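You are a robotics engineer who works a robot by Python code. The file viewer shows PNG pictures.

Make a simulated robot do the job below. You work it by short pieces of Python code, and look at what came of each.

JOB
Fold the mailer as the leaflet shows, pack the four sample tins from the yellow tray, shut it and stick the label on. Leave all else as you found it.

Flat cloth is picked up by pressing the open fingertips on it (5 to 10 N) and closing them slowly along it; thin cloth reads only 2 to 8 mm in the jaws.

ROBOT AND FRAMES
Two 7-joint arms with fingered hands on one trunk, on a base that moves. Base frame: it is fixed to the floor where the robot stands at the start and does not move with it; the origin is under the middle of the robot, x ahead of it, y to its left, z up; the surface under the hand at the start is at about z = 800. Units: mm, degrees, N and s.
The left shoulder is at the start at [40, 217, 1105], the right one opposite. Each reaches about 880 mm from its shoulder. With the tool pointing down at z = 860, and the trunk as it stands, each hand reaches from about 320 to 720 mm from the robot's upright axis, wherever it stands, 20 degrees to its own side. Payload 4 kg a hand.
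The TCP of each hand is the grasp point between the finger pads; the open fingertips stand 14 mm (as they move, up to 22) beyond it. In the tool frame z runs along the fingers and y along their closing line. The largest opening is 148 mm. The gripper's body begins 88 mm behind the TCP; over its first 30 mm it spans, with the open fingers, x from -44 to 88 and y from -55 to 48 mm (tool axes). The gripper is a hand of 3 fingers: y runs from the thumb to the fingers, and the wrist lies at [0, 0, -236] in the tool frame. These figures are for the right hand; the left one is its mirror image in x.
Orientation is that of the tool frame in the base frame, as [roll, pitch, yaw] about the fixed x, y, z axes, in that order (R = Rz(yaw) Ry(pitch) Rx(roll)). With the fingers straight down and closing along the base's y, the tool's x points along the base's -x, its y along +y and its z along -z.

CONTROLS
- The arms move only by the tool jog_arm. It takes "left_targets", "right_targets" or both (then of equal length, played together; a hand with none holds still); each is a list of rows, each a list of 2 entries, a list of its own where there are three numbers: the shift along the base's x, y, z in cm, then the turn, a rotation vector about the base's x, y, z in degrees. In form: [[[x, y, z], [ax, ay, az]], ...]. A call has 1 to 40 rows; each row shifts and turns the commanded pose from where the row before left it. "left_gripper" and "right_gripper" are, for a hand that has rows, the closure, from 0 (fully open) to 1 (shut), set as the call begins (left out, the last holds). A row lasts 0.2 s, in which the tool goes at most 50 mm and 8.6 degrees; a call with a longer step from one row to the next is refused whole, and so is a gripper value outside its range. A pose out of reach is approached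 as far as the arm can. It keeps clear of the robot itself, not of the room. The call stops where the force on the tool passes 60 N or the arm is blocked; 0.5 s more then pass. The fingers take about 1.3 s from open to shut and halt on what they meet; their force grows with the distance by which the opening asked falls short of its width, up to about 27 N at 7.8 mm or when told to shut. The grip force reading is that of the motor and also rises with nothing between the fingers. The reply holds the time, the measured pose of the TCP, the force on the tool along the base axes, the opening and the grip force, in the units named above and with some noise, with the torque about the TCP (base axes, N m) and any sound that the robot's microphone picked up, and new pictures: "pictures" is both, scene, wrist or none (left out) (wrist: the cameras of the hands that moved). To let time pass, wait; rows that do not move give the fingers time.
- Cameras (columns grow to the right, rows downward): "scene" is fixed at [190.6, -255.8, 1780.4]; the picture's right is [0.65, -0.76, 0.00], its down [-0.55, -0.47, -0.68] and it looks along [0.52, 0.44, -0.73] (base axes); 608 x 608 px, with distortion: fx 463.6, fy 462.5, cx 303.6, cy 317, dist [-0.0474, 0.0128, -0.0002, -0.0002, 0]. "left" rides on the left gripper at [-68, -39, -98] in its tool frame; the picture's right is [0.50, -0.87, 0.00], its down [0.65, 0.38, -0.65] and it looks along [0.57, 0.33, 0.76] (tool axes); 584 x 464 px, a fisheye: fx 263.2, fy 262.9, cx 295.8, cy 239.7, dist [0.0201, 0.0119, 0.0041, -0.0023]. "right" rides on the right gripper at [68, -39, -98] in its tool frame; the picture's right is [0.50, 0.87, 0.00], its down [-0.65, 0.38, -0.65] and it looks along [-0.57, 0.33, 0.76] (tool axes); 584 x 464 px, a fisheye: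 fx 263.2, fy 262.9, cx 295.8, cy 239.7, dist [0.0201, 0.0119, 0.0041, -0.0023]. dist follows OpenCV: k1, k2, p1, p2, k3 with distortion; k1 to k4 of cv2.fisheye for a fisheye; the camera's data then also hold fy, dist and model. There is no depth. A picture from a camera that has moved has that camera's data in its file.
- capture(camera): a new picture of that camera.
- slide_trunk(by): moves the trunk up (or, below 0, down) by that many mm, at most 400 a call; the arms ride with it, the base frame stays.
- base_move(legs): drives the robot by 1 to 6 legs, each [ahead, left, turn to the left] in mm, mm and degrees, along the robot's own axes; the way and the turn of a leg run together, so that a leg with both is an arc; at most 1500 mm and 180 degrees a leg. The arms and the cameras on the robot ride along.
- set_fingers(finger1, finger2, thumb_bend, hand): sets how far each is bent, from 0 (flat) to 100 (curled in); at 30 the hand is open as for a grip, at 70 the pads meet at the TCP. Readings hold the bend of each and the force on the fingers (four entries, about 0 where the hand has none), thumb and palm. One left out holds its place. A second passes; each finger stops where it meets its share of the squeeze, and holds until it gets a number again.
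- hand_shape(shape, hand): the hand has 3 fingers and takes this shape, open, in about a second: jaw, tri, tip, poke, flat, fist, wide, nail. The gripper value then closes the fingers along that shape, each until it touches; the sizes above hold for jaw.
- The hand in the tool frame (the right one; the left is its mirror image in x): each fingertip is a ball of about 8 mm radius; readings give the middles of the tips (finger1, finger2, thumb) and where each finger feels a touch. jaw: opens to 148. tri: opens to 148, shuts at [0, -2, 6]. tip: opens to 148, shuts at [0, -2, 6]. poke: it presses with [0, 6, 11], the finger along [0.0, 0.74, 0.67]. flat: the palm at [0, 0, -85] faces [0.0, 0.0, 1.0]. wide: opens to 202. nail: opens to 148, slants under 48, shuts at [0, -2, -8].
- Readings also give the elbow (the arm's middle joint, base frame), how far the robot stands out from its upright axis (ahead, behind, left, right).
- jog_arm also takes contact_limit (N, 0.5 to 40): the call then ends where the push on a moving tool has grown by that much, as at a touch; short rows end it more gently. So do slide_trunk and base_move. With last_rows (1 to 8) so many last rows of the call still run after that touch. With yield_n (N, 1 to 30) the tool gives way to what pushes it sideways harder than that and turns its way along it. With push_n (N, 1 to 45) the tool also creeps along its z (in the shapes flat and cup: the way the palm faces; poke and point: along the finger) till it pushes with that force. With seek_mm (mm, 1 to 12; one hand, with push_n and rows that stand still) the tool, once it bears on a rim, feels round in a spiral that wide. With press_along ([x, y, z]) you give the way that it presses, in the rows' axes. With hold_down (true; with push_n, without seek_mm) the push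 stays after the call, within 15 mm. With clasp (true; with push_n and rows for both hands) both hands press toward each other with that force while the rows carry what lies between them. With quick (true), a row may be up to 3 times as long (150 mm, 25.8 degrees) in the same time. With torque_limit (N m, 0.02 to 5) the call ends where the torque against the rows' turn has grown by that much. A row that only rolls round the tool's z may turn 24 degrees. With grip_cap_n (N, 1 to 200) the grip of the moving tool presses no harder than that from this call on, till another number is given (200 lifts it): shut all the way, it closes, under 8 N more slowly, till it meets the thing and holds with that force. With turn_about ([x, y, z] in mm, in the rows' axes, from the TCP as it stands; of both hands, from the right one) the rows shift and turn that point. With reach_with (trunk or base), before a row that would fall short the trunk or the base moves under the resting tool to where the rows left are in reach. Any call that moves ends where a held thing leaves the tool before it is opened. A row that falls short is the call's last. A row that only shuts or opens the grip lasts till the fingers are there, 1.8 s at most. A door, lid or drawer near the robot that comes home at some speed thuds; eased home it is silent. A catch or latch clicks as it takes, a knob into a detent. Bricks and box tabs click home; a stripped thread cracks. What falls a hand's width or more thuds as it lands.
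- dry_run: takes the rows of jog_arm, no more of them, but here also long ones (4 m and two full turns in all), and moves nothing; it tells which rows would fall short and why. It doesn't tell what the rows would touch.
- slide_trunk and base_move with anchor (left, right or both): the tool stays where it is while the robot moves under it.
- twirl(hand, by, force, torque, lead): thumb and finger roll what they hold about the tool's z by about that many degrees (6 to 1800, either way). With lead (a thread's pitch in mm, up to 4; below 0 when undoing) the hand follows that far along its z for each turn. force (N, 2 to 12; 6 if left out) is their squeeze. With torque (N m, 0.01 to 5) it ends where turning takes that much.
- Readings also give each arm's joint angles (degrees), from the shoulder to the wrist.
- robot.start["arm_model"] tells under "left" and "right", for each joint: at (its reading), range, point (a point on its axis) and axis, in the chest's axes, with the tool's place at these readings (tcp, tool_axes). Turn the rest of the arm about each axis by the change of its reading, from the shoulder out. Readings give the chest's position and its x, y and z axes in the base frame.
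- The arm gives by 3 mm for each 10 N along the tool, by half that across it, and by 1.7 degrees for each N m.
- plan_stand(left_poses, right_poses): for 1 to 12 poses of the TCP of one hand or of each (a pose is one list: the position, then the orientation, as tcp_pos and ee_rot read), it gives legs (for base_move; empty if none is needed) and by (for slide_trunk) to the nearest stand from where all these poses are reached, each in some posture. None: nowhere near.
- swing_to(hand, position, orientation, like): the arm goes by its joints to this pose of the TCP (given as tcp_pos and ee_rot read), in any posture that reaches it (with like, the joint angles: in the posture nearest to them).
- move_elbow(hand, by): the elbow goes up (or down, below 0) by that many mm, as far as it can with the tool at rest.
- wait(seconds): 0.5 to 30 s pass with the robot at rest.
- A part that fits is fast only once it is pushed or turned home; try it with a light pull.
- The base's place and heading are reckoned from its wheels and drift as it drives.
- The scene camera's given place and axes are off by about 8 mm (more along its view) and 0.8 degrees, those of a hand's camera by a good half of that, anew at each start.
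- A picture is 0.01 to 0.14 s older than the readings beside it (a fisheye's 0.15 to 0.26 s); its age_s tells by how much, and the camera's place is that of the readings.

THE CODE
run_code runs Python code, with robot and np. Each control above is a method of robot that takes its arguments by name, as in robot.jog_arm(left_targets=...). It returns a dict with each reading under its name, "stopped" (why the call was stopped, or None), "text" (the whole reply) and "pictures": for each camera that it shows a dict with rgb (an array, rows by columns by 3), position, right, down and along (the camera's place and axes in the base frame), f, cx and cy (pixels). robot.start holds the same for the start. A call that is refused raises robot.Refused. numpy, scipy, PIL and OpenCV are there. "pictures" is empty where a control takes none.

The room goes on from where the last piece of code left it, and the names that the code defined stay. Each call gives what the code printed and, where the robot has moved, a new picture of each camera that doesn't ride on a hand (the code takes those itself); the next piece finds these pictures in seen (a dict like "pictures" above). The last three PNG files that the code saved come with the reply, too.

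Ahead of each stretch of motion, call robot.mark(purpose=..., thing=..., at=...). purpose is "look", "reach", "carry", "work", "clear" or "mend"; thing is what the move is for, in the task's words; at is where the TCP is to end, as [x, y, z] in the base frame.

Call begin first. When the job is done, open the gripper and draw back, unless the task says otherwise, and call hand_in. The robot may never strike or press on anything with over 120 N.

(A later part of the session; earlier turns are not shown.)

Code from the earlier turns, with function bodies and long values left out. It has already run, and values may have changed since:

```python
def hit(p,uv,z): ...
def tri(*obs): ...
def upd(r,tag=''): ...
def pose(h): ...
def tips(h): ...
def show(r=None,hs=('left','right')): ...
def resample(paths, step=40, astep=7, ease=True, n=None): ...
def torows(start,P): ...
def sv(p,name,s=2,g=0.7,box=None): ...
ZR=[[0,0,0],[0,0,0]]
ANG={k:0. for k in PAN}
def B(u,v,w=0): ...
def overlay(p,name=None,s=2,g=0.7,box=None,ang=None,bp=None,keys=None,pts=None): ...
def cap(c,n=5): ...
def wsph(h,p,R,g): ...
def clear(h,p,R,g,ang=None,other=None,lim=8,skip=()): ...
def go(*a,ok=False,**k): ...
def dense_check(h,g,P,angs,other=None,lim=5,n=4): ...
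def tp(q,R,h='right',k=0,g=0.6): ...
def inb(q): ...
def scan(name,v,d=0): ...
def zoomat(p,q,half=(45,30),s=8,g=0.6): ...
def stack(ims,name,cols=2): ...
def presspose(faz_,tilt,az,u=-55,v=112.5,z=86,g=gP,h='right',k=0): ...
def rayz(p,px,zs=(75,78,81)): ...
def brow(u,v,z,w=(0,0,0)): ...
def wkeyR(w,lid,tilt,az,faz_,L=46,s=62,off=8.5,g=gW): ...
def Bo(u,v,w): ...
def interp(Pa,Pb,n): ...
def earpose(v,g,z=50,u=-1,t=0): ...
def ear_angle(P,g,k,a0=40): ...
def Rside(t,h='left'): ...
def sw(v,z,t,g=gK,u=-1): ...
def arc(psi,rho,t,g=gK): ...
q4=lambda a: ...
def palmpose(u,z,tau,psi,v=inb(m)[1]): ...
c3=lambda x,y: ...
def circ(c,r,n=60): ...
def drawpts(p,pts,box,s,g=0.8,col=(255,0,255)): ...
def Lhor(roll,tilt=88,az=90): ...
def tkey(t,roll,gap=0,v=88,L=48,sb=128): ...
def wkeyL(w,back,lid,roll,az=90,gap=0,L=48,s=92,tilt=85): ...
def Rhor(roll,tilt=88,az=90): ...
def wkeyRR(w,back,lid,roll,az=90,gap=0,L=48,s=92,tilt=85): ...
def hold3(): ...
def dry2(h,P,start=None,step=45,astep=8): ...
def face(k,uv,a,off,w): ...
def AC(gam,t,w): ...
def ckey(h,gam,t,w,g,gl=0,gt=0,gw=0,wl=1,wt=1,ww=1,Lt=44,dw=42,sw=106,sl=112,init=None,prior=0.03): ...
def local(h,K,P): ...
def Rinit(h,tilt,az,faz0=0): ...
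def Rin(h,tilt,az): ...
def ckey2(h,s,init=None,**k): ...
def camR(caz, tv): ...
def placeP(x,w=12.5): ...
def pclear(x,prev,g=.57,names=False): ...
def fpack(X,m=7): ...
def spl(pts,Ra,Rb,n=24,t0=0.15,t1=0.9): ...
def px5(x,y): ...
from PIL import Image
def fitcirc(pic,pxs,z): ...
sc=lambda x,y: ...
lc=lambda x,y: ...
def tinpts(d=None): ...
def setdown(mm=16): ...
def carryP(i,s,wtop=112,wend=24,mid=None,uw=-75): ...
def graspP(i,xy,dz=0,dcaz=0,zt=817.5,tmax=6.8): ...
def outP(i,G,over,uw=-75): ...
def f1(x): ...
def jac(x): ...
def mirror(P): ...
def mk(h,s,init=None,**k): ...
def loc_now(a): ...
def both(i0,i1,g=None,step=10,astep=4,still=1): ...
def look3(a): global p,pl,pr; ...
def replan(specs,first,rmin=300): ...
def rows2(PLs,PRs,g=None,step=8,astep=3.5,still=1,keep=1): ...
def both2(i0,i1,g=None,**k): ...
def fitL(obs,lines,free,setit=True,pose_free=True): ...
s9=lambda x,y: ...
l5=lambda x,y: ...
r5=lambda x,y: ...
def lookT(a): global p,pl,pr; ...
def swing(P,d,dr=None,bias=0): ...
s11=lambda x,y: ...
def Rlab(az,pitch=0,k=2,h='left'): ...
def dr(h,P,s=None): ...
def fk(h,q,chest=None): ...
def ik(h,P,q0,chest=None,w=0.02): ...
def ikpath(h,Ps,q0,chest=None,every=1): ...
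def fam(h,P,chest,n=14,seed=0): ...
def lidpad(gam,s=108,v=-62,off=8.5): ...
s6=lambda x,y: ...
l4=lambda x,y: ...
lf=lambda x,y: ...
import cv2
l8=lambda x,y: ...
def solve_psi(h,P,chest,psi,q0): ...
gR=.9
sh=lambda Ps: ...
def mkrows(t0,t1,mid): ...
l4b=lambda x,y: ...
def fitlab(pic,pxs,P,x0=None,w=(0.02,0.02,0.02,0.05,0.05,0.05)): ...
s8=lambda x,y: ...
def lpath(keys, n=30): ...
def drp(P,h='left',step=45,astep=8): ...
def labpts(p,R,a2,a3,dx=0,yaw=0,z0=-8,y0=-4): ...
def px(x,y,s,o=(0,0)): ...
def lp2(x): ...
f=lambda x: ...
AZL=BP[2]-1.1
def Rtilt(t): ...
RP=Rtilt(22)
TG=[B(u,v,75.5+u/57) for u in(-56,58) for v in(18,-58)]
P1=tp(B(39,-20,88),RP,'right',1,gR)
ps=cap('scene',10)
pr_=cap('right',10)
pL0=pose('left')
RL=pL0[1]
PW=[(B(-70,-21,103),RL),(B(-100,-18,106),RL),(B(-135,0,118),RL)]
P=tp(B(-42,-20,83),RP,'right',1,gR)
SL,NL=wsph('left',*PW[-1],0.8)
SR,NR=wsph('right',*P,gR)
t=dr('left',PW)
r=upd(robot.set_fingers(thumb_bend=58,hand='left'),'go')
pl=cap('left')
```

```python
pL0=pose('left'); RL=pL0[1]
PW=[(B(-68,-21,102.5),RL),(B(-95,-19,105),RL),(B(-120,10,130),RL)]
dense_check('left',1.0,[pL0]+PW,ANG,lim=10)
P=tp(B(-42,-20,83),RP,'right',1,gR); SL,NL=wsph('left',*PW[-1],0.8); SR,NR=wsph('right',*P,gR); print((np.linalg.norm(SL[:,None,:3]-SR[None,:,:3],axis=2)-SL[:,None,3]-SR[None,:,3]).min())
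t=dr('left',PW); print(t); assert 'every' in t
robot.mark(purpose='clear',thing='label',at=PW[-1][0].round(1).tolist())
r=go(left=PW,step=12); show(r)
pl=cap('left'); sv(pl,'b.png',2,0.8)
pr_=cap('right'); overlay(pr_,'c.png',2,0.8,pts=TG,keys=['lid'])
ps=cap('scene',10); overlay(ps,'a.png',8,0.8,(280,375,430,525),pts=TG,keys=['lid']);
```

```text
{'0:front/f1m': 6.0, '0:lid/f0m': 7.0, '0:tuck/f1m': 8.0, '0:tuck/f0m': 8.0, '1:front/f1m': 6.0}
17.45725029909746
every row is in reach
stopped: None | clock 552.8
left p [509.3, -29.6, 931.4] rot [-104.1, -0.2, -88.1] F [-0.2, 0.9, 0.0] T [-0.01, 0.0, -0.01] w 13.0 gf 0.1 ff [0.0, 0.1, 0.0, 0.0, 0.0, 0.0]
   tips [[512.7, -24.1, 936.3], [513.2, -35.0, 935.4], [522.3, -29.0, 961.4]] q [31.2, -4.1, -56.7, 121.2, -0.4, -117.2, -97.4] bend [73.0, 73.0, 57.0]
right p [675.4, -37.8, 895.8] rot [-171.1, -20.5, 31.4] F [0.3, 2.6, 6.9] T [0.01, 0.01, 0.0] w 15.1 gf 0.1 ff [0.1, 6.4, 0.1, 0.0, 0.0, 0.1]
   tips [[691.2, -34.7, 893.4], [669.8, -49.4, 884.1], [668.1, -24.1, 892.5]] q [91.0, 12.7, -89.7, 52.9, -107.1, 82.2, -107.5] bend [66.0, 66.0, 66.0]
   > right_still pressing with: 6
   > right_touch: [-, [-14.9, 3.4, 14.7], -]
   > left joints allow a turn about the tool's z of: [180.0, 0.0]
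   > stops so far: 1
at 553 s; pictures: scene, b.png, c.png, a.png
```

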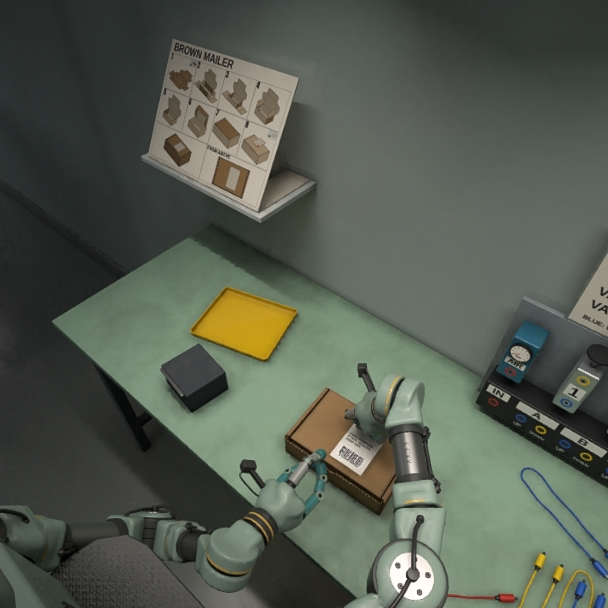

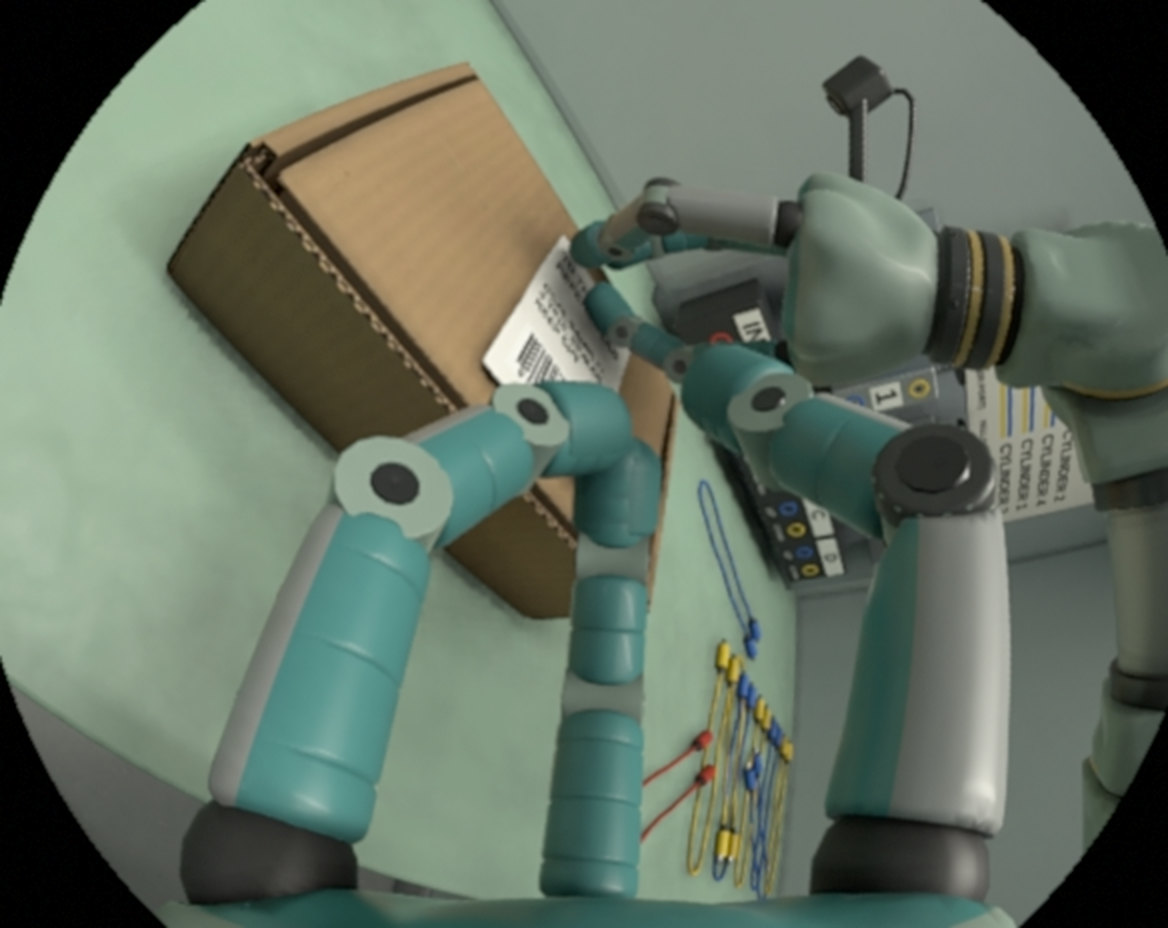

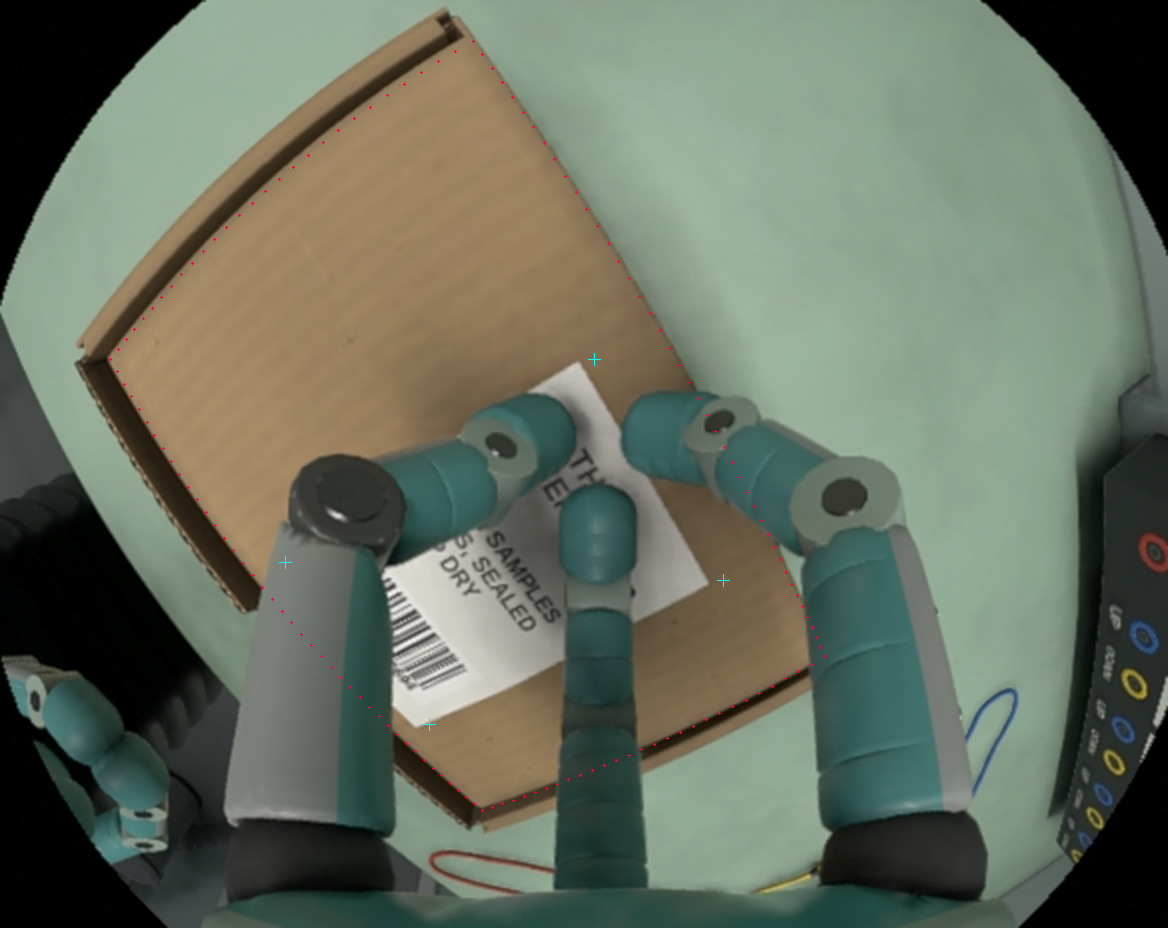

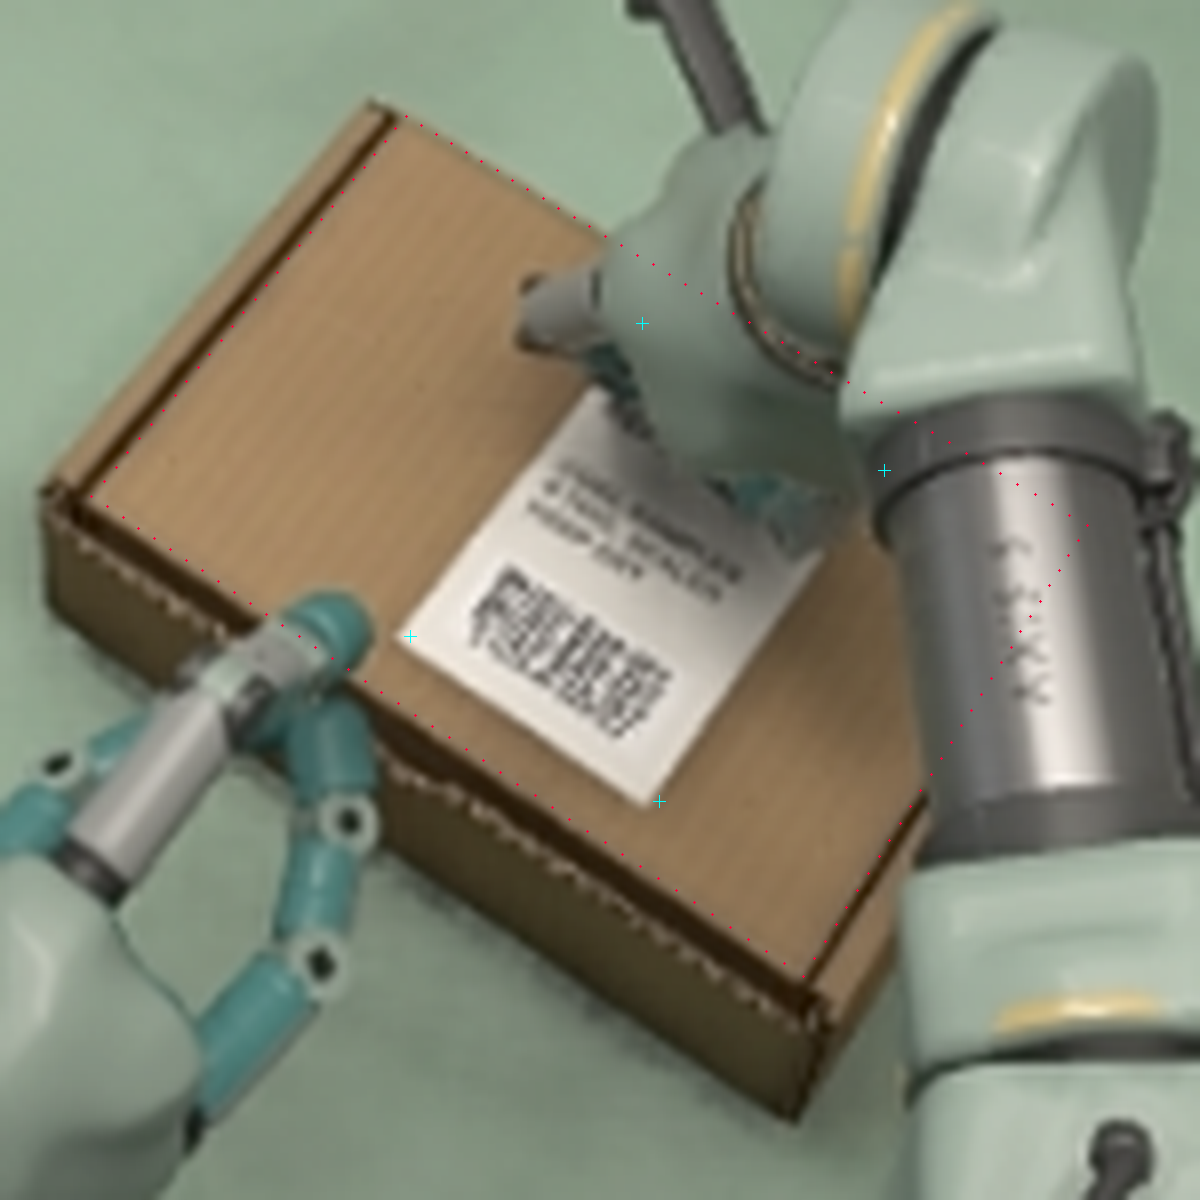

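```python
pl=cap('left',10); sv(pl,'a.png',8,0.8,(220,105,340,215))
pL0=pose('left'); pR0=pose('right'); q0=inb(tips('right')[1]); print(q0)
LE=(B(-135,130,155),Rlab(AZL-8,14))
Lp=resample({'left':[pL0,LE]},n=7)['left']
Rk=[pR0]+[tp(B(*q),RP,'right',1,gR) for q in [(38,-19,91),(28,-19,94),(10,-19,94),(0,-19,91),(-2,-19,85.5)]]
Rp=resample({'right':Rk},n=7)['right']
dense_check('left',[0.9,0.0],[pL0,LE],ANG,lim=15); print(clear('left',*pL0,0.4,lim=15),clear('left',*Lp[3],0.0,lim=15))
rl,rr=torows(pL0,Lp),torows(pR0,Rp)
t=robot.dry_run(left_targets=rl,right_targets=rr)['text'].split('\n')[0]; print(t); assert 'every' in t
robot.mark(purpose='work',thing='label',at=Rp[-1][0].round(1).tolist())
r=upd(robot.jog_arm(left_targets=rl,right_targets=rr,left_gripper=0.0),'go'); assert not r['stopped'],r['stopped']
r=upd(robot.jog_arm(right_targets=[ZR]*7,push_n=8,press_along=[0,0,-1]),'go'); show(r)
print(inb(tips('right')[1]).round(1))
pl=cap('left',8); sv(pl,'b.png',2,0.8)
pr_=cap('right'); overlay(pr_,'c.png',2,0.8,pts=TG,keys=['lid']);
```

```text
[ 38.92 -17.85  82.12]
{'0:DECK/wrist': 11.0}
[] ['DECK/wrist 12']
every row is in reach
stopped: None | clock 556.8
left p [487.2, 86.8, 957.1] rot [-104.1, 0.0, -95.5] F [-0.9, 0.4, -0.1] T [0.01, -0.01, 0.05] w 146.0 gf 0.1 ff [0.0, 0.1, 0.0, 0.0, 0.1, 0.0]
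   tips [[490.8, 157.8, 916.0], [476.6, 16.8, 915.7], [512.7, 84.2, 1035.9]] q [28.3, 13.5, -42.7, 143.5, 20.2, -116.5, -106.1] bend [30.0, 30.0, 31.0]
right p [633.1, -42.6, 892.2] rot [-171.7, -20.2, 31.6] F [-1.3, -0.8, 9.3] T [-0.05, 0.05, 0.0] w 15.5 gf 0.1 ff [0.0, 9.4, 0.0, 0.0, 0.1, 0.1]
   tips [[648.9, -39.5, 889.8], [628.7, -52.0, 885.0], [625.8, -28.9, 888.7]] q [91.0, 19.4, -90.6, 70.0, -110.6, 80.8, -95.9] bend [66.0, 68.0, 66.0]
   > left_mean force: [-0.02, -0.08, 0.09]
   > right_mean force: [-0.74, -1.34, 5.45]
   > right_touch: [-, [-12.0, 2.8, 13.3], -]
   > right joints allow a turn about the tool's z of: [290.0, -70.0]
   > stops so far: 1
[ -2.3 -18.1  83. ]
at 557 s; pictures: scene, a.png, b.png, c.png
```

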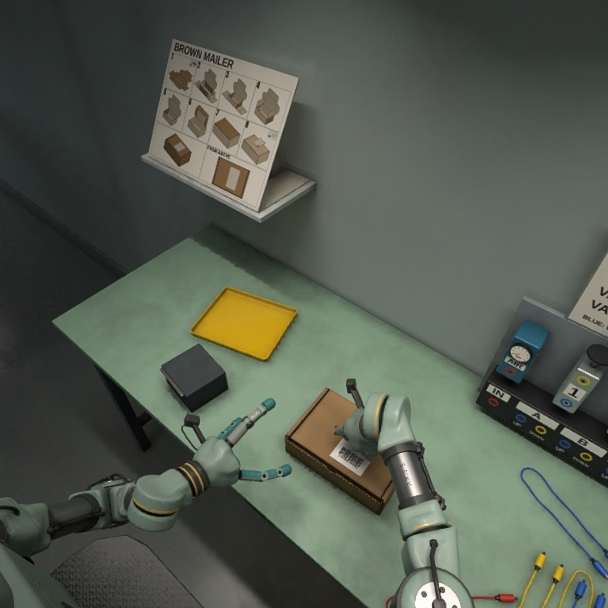

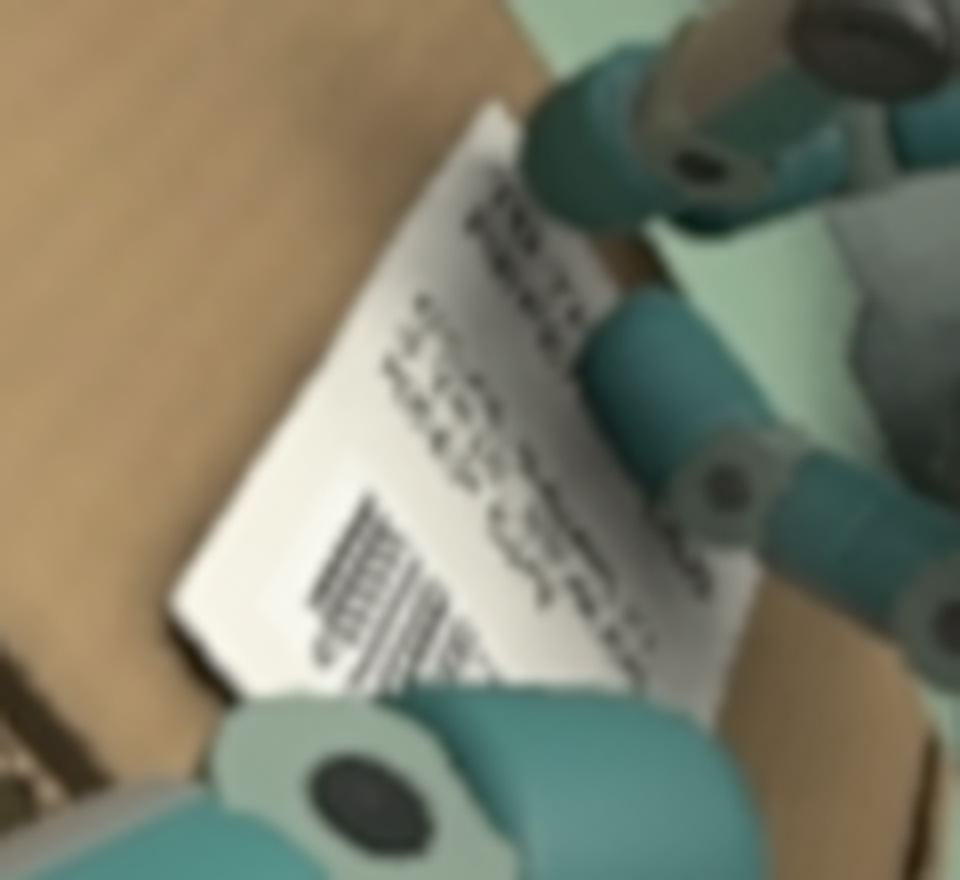

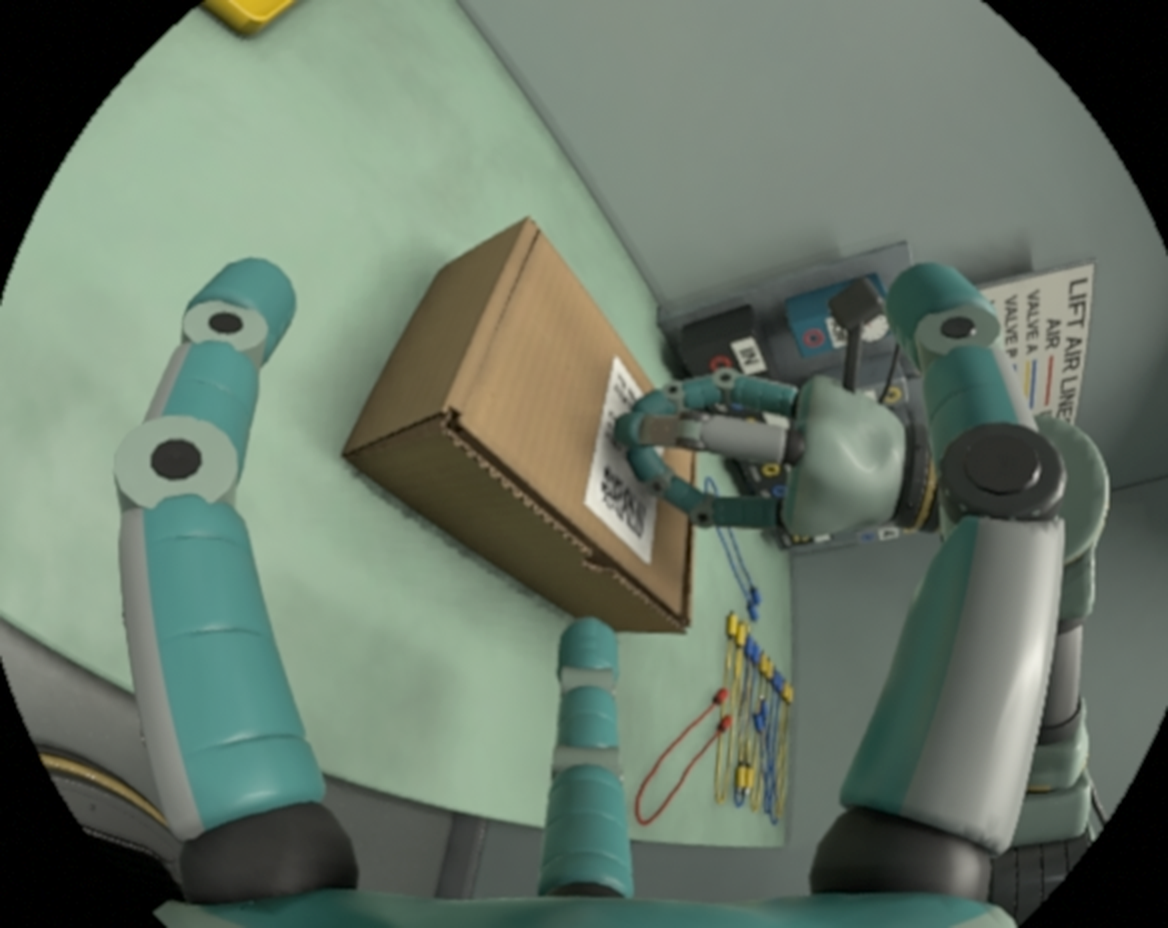

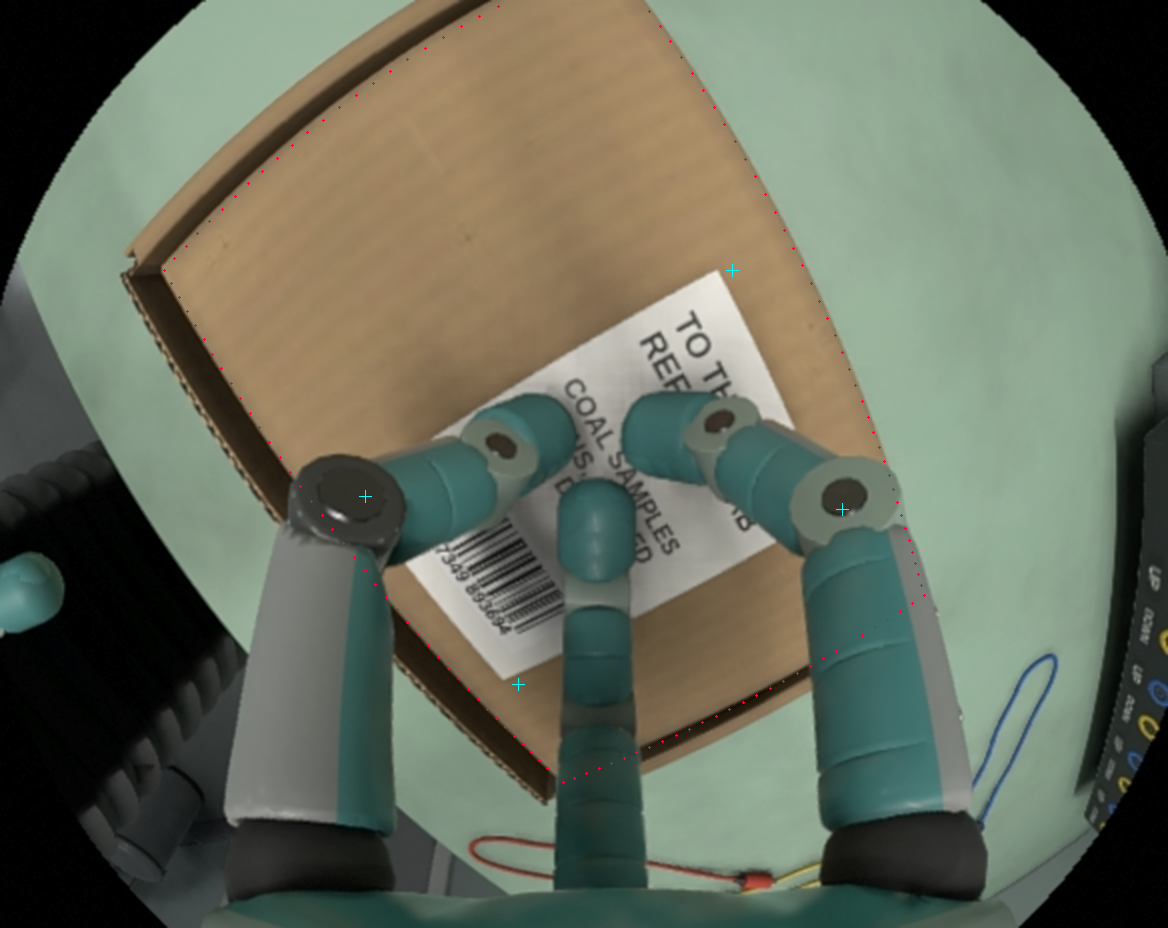

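```python
Rk=[tp(B(*q),RP,'right',1,gR) for q in [(-3,-19,90),(-13,-19,93),(-30,-19,93),(-40,-19,90),(-42,-19,84.5)]]
robot.mark(purpose='work',thing='label',at=Rk[-1][0].round(1).tolist())
r=go(right=Rk,n=6)
r=upd(robot.jog_arm(right_targets=[ZR]*7,push_n=8,press_along=[0,0,-1]),'go'); show(r,('right',))
print(inb(tips('right')[1]).round(1))
pl=cap('left',10); sv(pl,'b.png',5,0.8,(160,100,380,330))
pr_=cap('right'); overlay(pr_,'c.png',2,0.8,pts=TG,keys=['lid']);
```

```text
stopped: None | clock 560.5
right p [593.7, -45.5, 890.2] rot [-171.2, -20.1, 31.5] F [-0.5, -1.2, 8.8] T [-0.06, 0.07, -0.05] w 15.0 gf 0.1 ff [0.0, 9.2, 0.1, 0.0, 0.0, 0.1]
   tips [[609.5, -42.4, 887.7], [589.2, -55.1, 881.6], [586.4, -31.8, 886.8]] q [91.1, 24.3, -90.8, 82.8, -113.1, 80.2, -87.2] bend [66.0, 68.0, 66.0]
   > left_mean force: [0.01, -0.02, -0.06]
   > right_mean force: [-0.9, -1.5, 6.16]
   > right_touch: [-, [-12.0, 3.1, 13.0], -]
   > right joints allow a turn about the tool's z of: [290.0, -80.0]
   > stops so far: 1
[-41.9 -18.8  79.6]
at 561 s; pictures: scene, b.png, c.png
```

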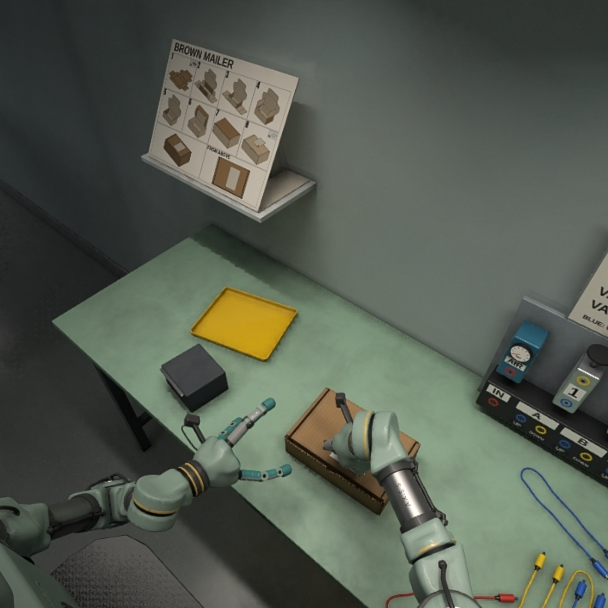

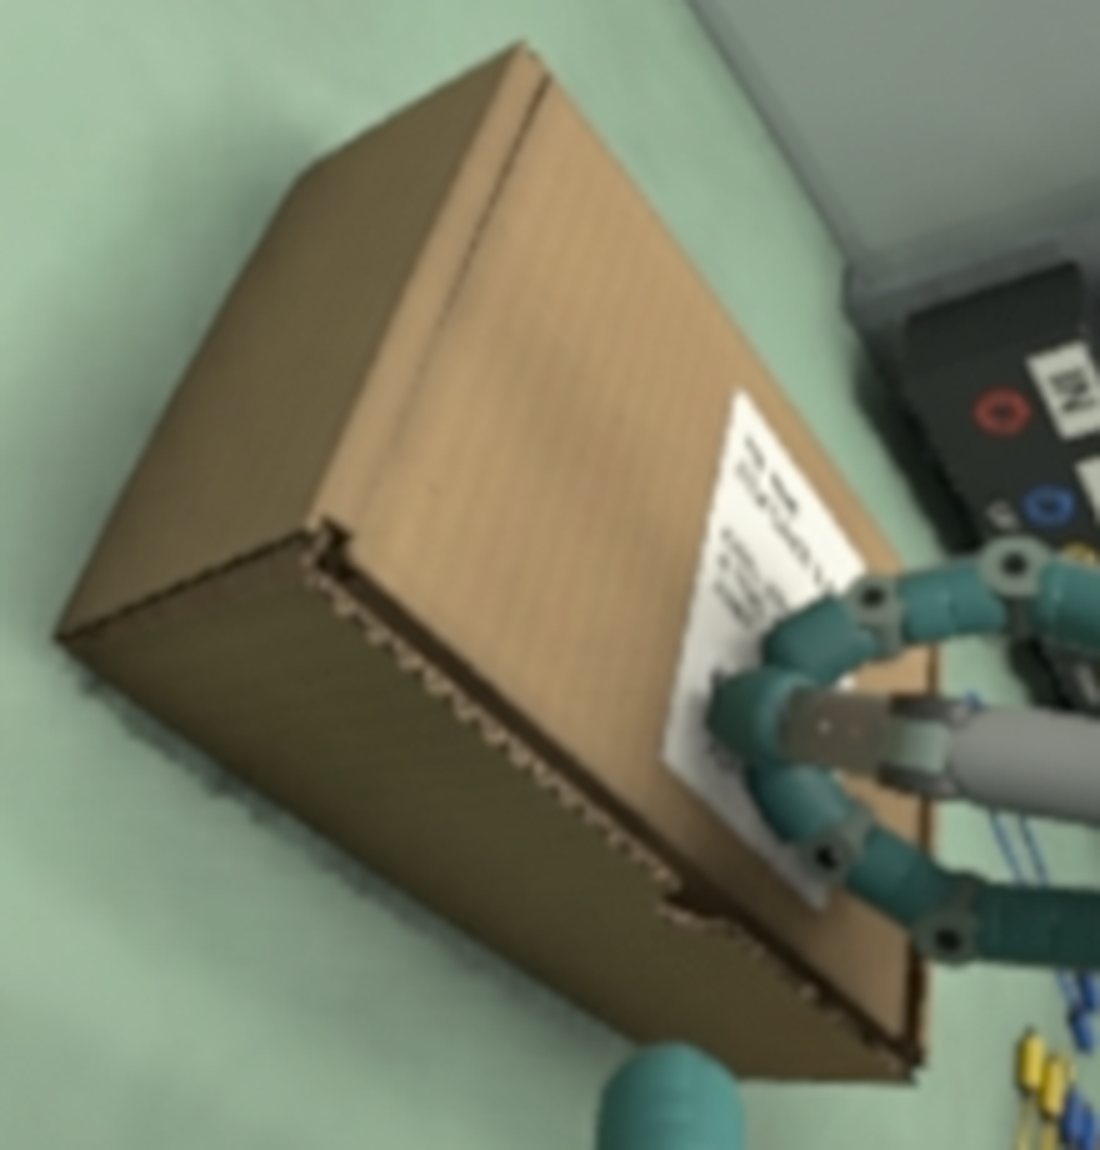

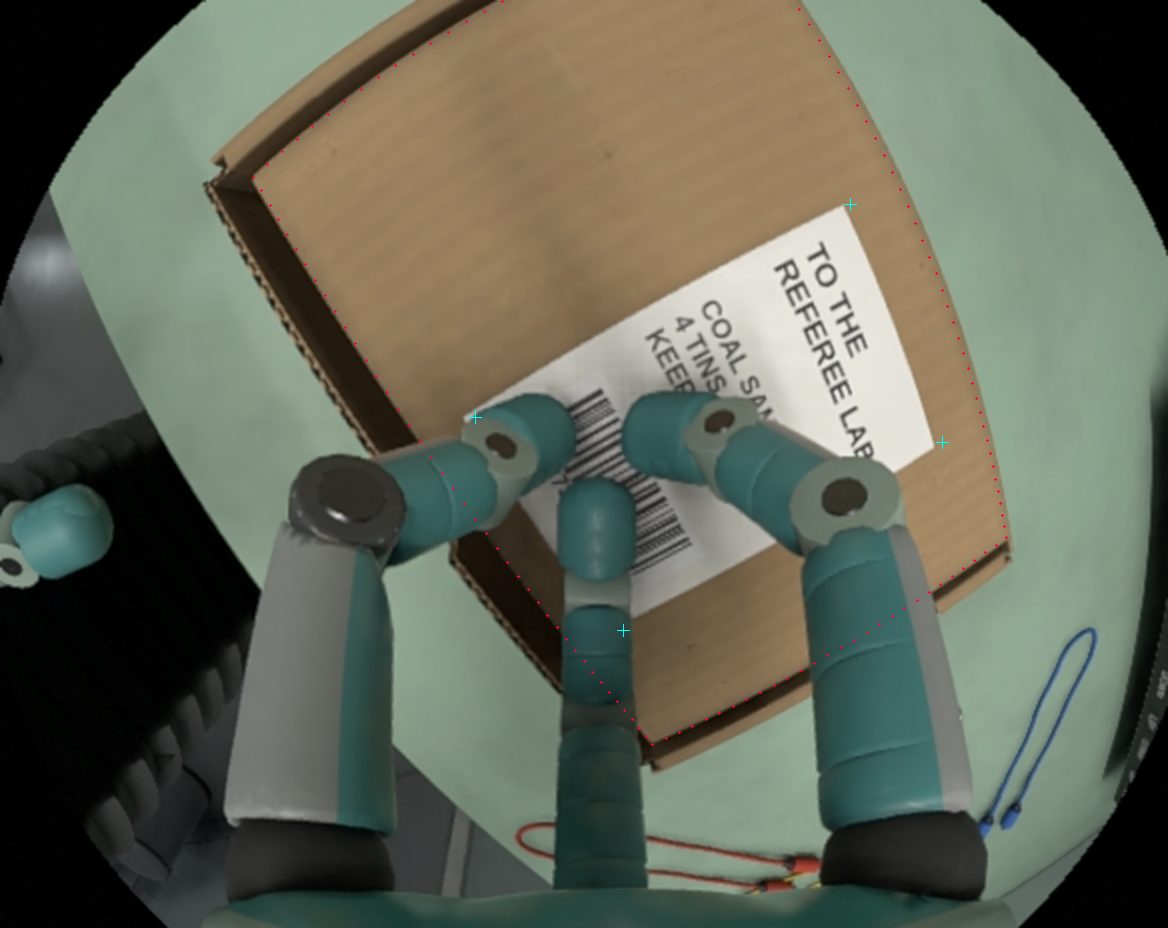

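```python
pR0=pose('right'); RE=(np.array([470,-215,1005.]),Rtilt(25)); P1=(pR0[0]+[-6,-8,45],pR0[1])
t=dr('right',[P1,RE]); print(t); assert 'every' in t
dense_check('right',[0.9,0.0],[P1,RE],ANG,other=('left',*pose('left'),0.0),lim=15)
robot.mark(purpose='clear',thing='label',at=RE[0].tolist())
r=go(right=[P1],step=25)
r=go(right=[RE],step=35,rg=0.0); show(r)
pl=cap('left',10); sv(pl,'b.png',5,0.8,(160,100,380,330))
pr_=cap('right',10); sv(pr_,'c.png',2,0.8)
ps=cap('scene',10); overlay(ps,'a.png',8,0.8,(280,375,430,525),pts=TG,keys=['lid']);
```

```text
every row is in reach
{}
stopped: None | clock 564.4
left p [488.2, 86.1, 957.8] rot [-104.1, 0.1, -95.5] F [-0.2, 0.3, -0.7] T [0.01, 0.01, -0.04] w 146.0 gf 0.1 ff [0.0, 0.0, 0.0, 0.0, 0.0, 0.0]
   tips [[491.8, 157.2, 916.9], [477.6, 16.2, 916.3], [513.7, 83.4, 1036.6]] q [28.4, 13.4, -42.6, 143.6, 20.4, -116.7, -106.1] bend [30.0, 30.0, 31.0]
right p [470.3, -215.7, 1003.7] rot [-170.3, -23.0, 31.3] F [-0.3, 0.2, 0.2] T [-0.02, 0.02, 0.0] w 146.5 gf 0.0 ff [0.0, 0.0, 0.0, 0.0, 0.0, 0.0]
   tips [[551.3, -213.5, 1019.2], [438.9, -280.9, 964.1], [425.2, -147.8, 1010.7]] q [103.7, 57.6, -86.2, 113.8, -105.0, 90.7, -92.5] bend [30.0, 30.0, 30.0]
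   > right joints allow a turn about the tool's z of: [300.0, -80.0]
   > stops so far: 1
at 564 s; pictures: scene, b.png, c.png, a.png
```

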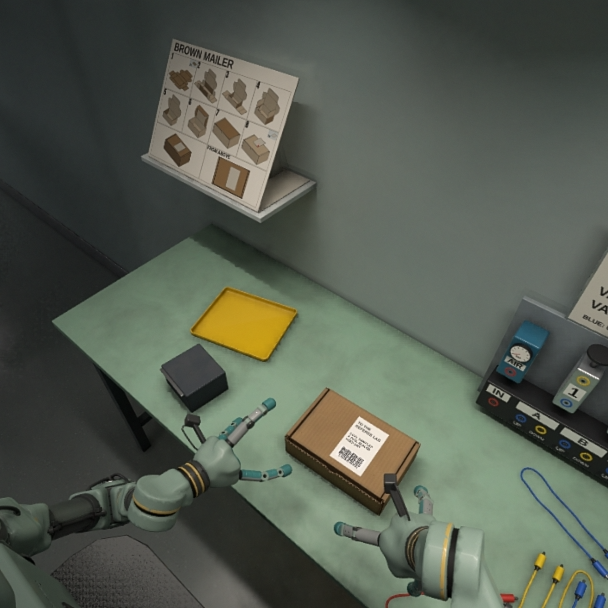

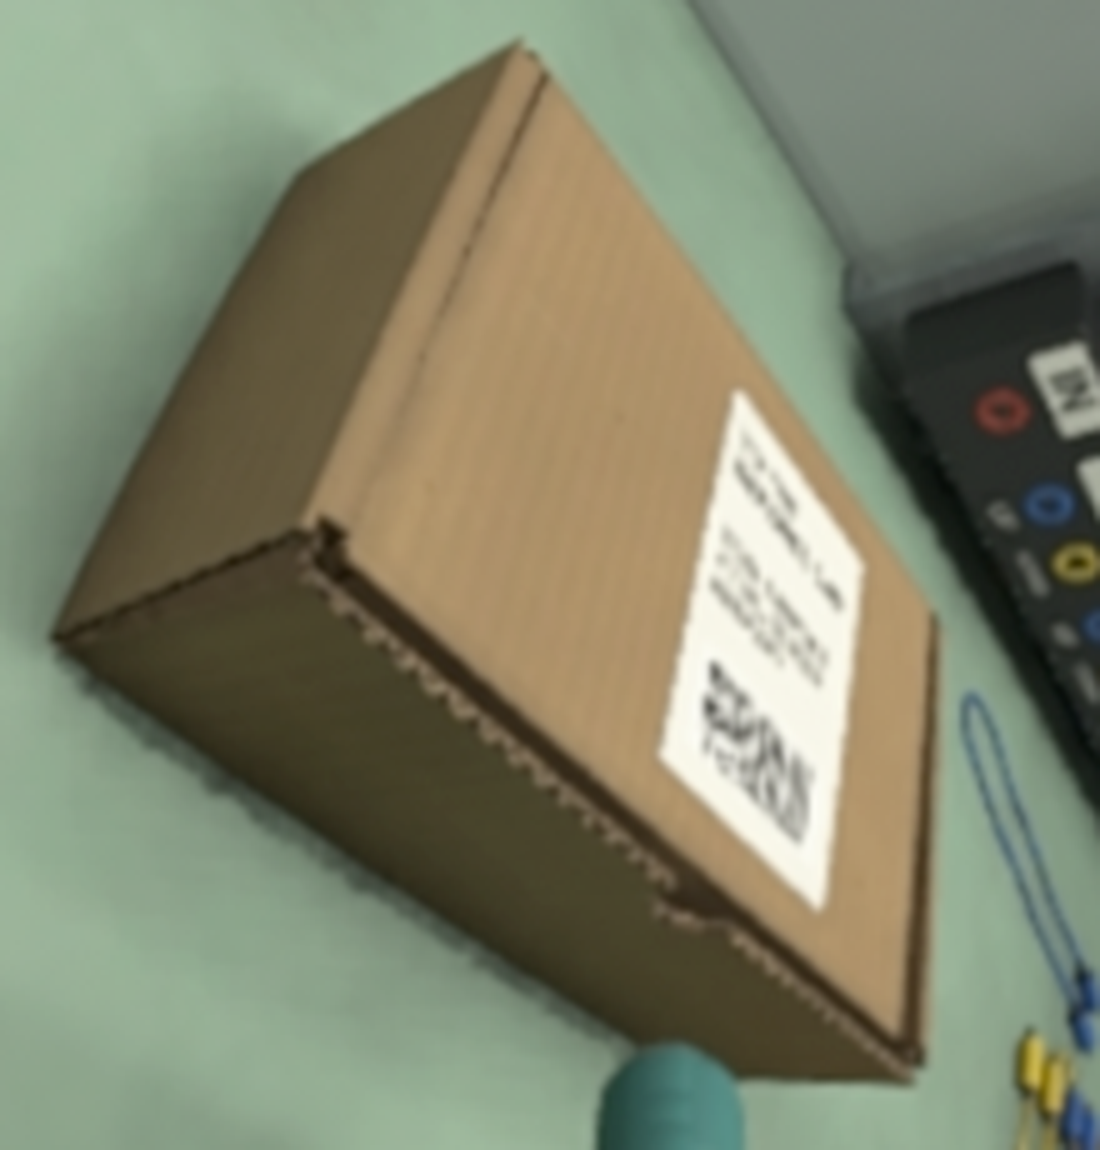

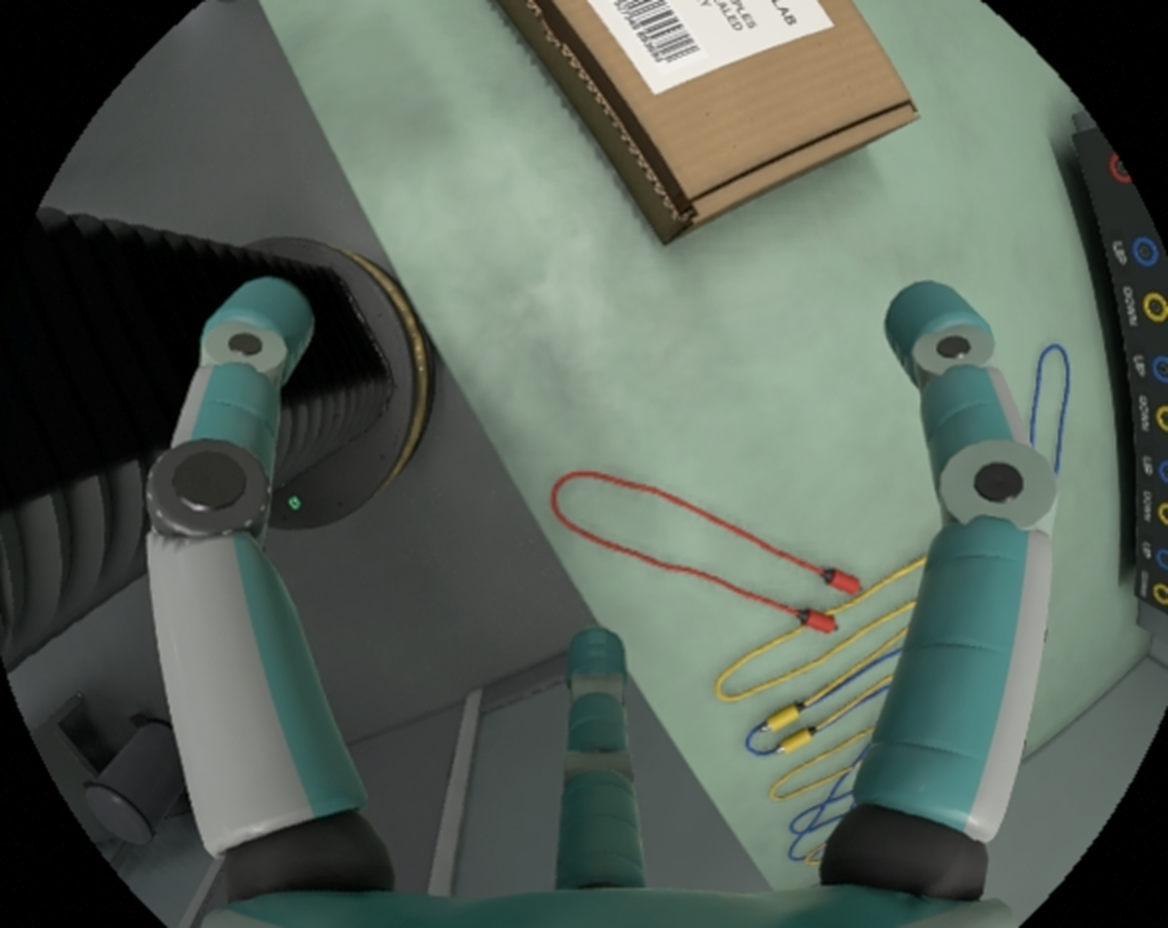

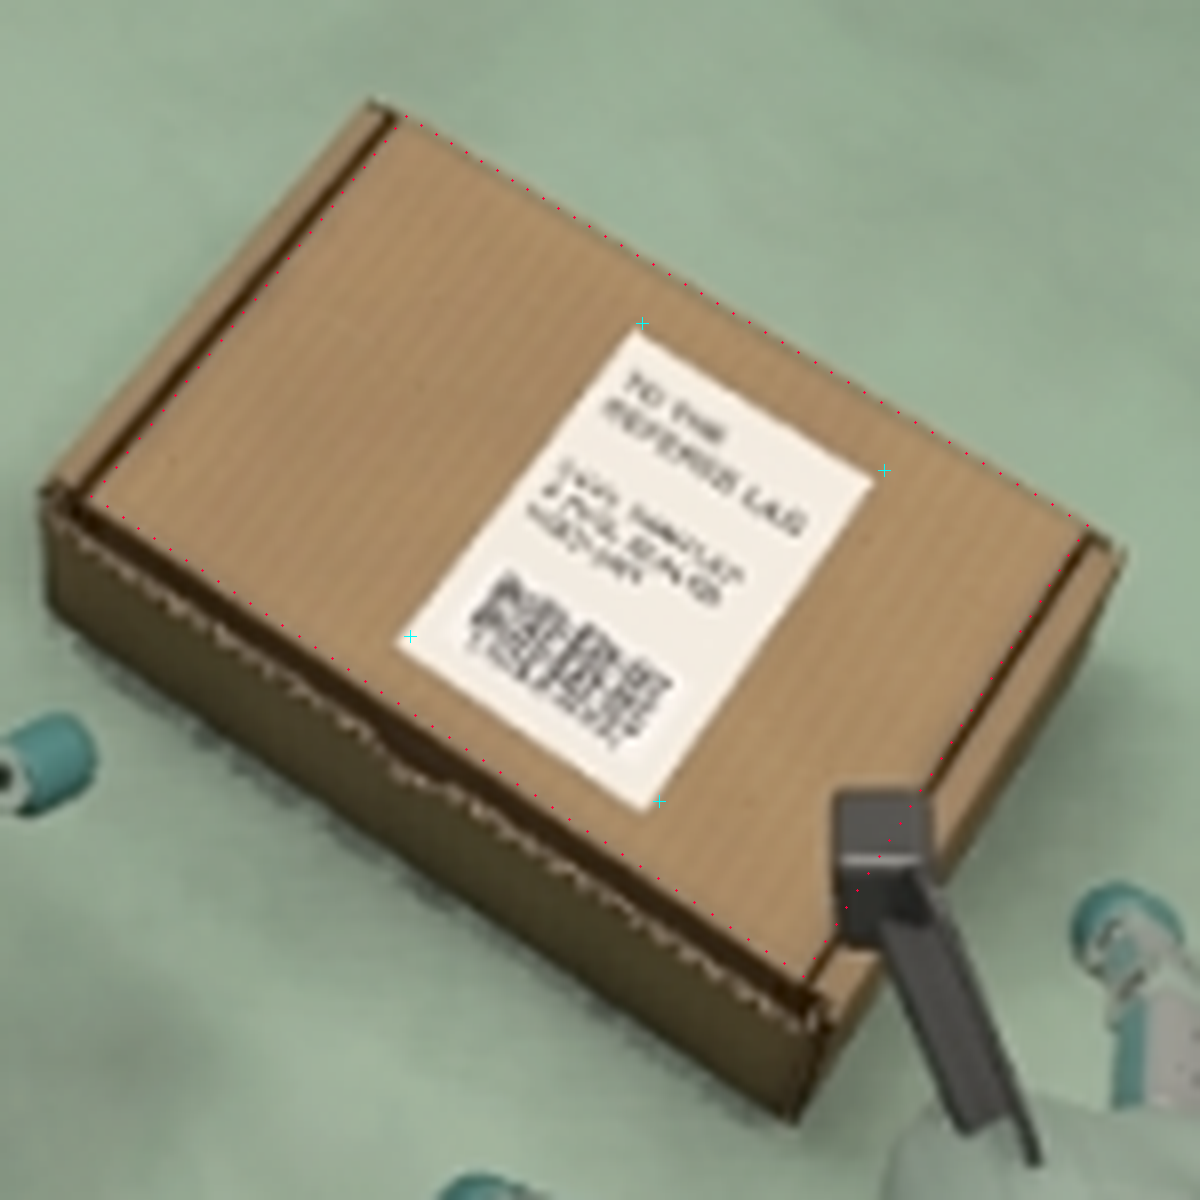

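```python
a0=cap('left',8)
r=upd(robot.wait(seconds=3),'go'); show(r)
a1=cap('left',8); ps=cap('scene',10)
s0=np.asarray(robot.start['pictures']['scene']['rgb']).astype(np.uint8); s1=np.asarray(ps['rgb']).astype(np.uint8)
Image.fromarray(np.hstack([s0,s1])).resize((1824,912),Image.LANCZOS).save('a.png')
d=np.abs(cv2.GaussianBlur(s0,(0,0),1).astype(float)-cv2.GaussianBlur(s1,(0,0),1).astype(float)).max(2)
Image.fromarray(np.clip(d*4,0,255).astype(np.uint8)).resize((912,912)).save('b.png')
print('left cam change on box',np.abs(np.asarray(a0['rgb'],float)-np.asarray(a1['rgb'],float))[105:305,170:345].mean())
for nm,q in [('far-left',(635,328)),('far-right',(876,483)),('near-left',(396,642)),('near-right',(645,813))]:
    print(nm,inb(hit(ps,px(*q,8,(280,375)),877.5 if 'far' in nm else 875)).round(1))
```

```text
stopped: None | clock 567.4
left p [488.2, 86.1, 957.8] rot [-104.1, 0.1, -95.5] F [0.0, 0.3, -0.5] T [0.0, 0.01, 0.03] w 146.0 gf 0.0 ff [0.1, 0.0, 0.1, 0.0, 0.0, 0.1]
   tips [[491.8, 157.2, 916.9], [477.6, 16.2, 916.3], [513.7, 83.4, 1036.6]] q [28.4, 13.4, -42.6, 143.6, 20.3, -116.7, -106.1] bend [30.0, 30.0, 31.0]
right p [470.3, -215.6, 1003.7] rot [-170.3, -23.0, 31.3] F [1.1, 0.6, 0.3] T [-0.02, 0.01, 0.01] w 146.5 gf 0.1 ff [0.0, 0.1, 0.0, 0.1, 0.0, 0.0]
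   tips [[551.3, -213.4, 1019.2], [438.9, -280.8, 964.1], [425.2, -147.7, 1010.7]] q [103.7, 57.6, -86.2, 113.8, -105.1, 90.7, -92.5] bend [30.0, 30.0, 30.0]
   > left_mean force: [0.05, -0.03, 0.0]
   > right_mean force: [-0.09, 0.01, 0.03]
   > stops so far: 1
left cam change on box 1.2191809523809525
far-left [56.2 19.3 75.5]
far-right [ 54.1 -57.9  75.5]
near-left [-58.9  20.4  73. ]
near-right [-60.1 -56.3  73. ]
at 567 s; pictures: scene, a.png, b.png
```

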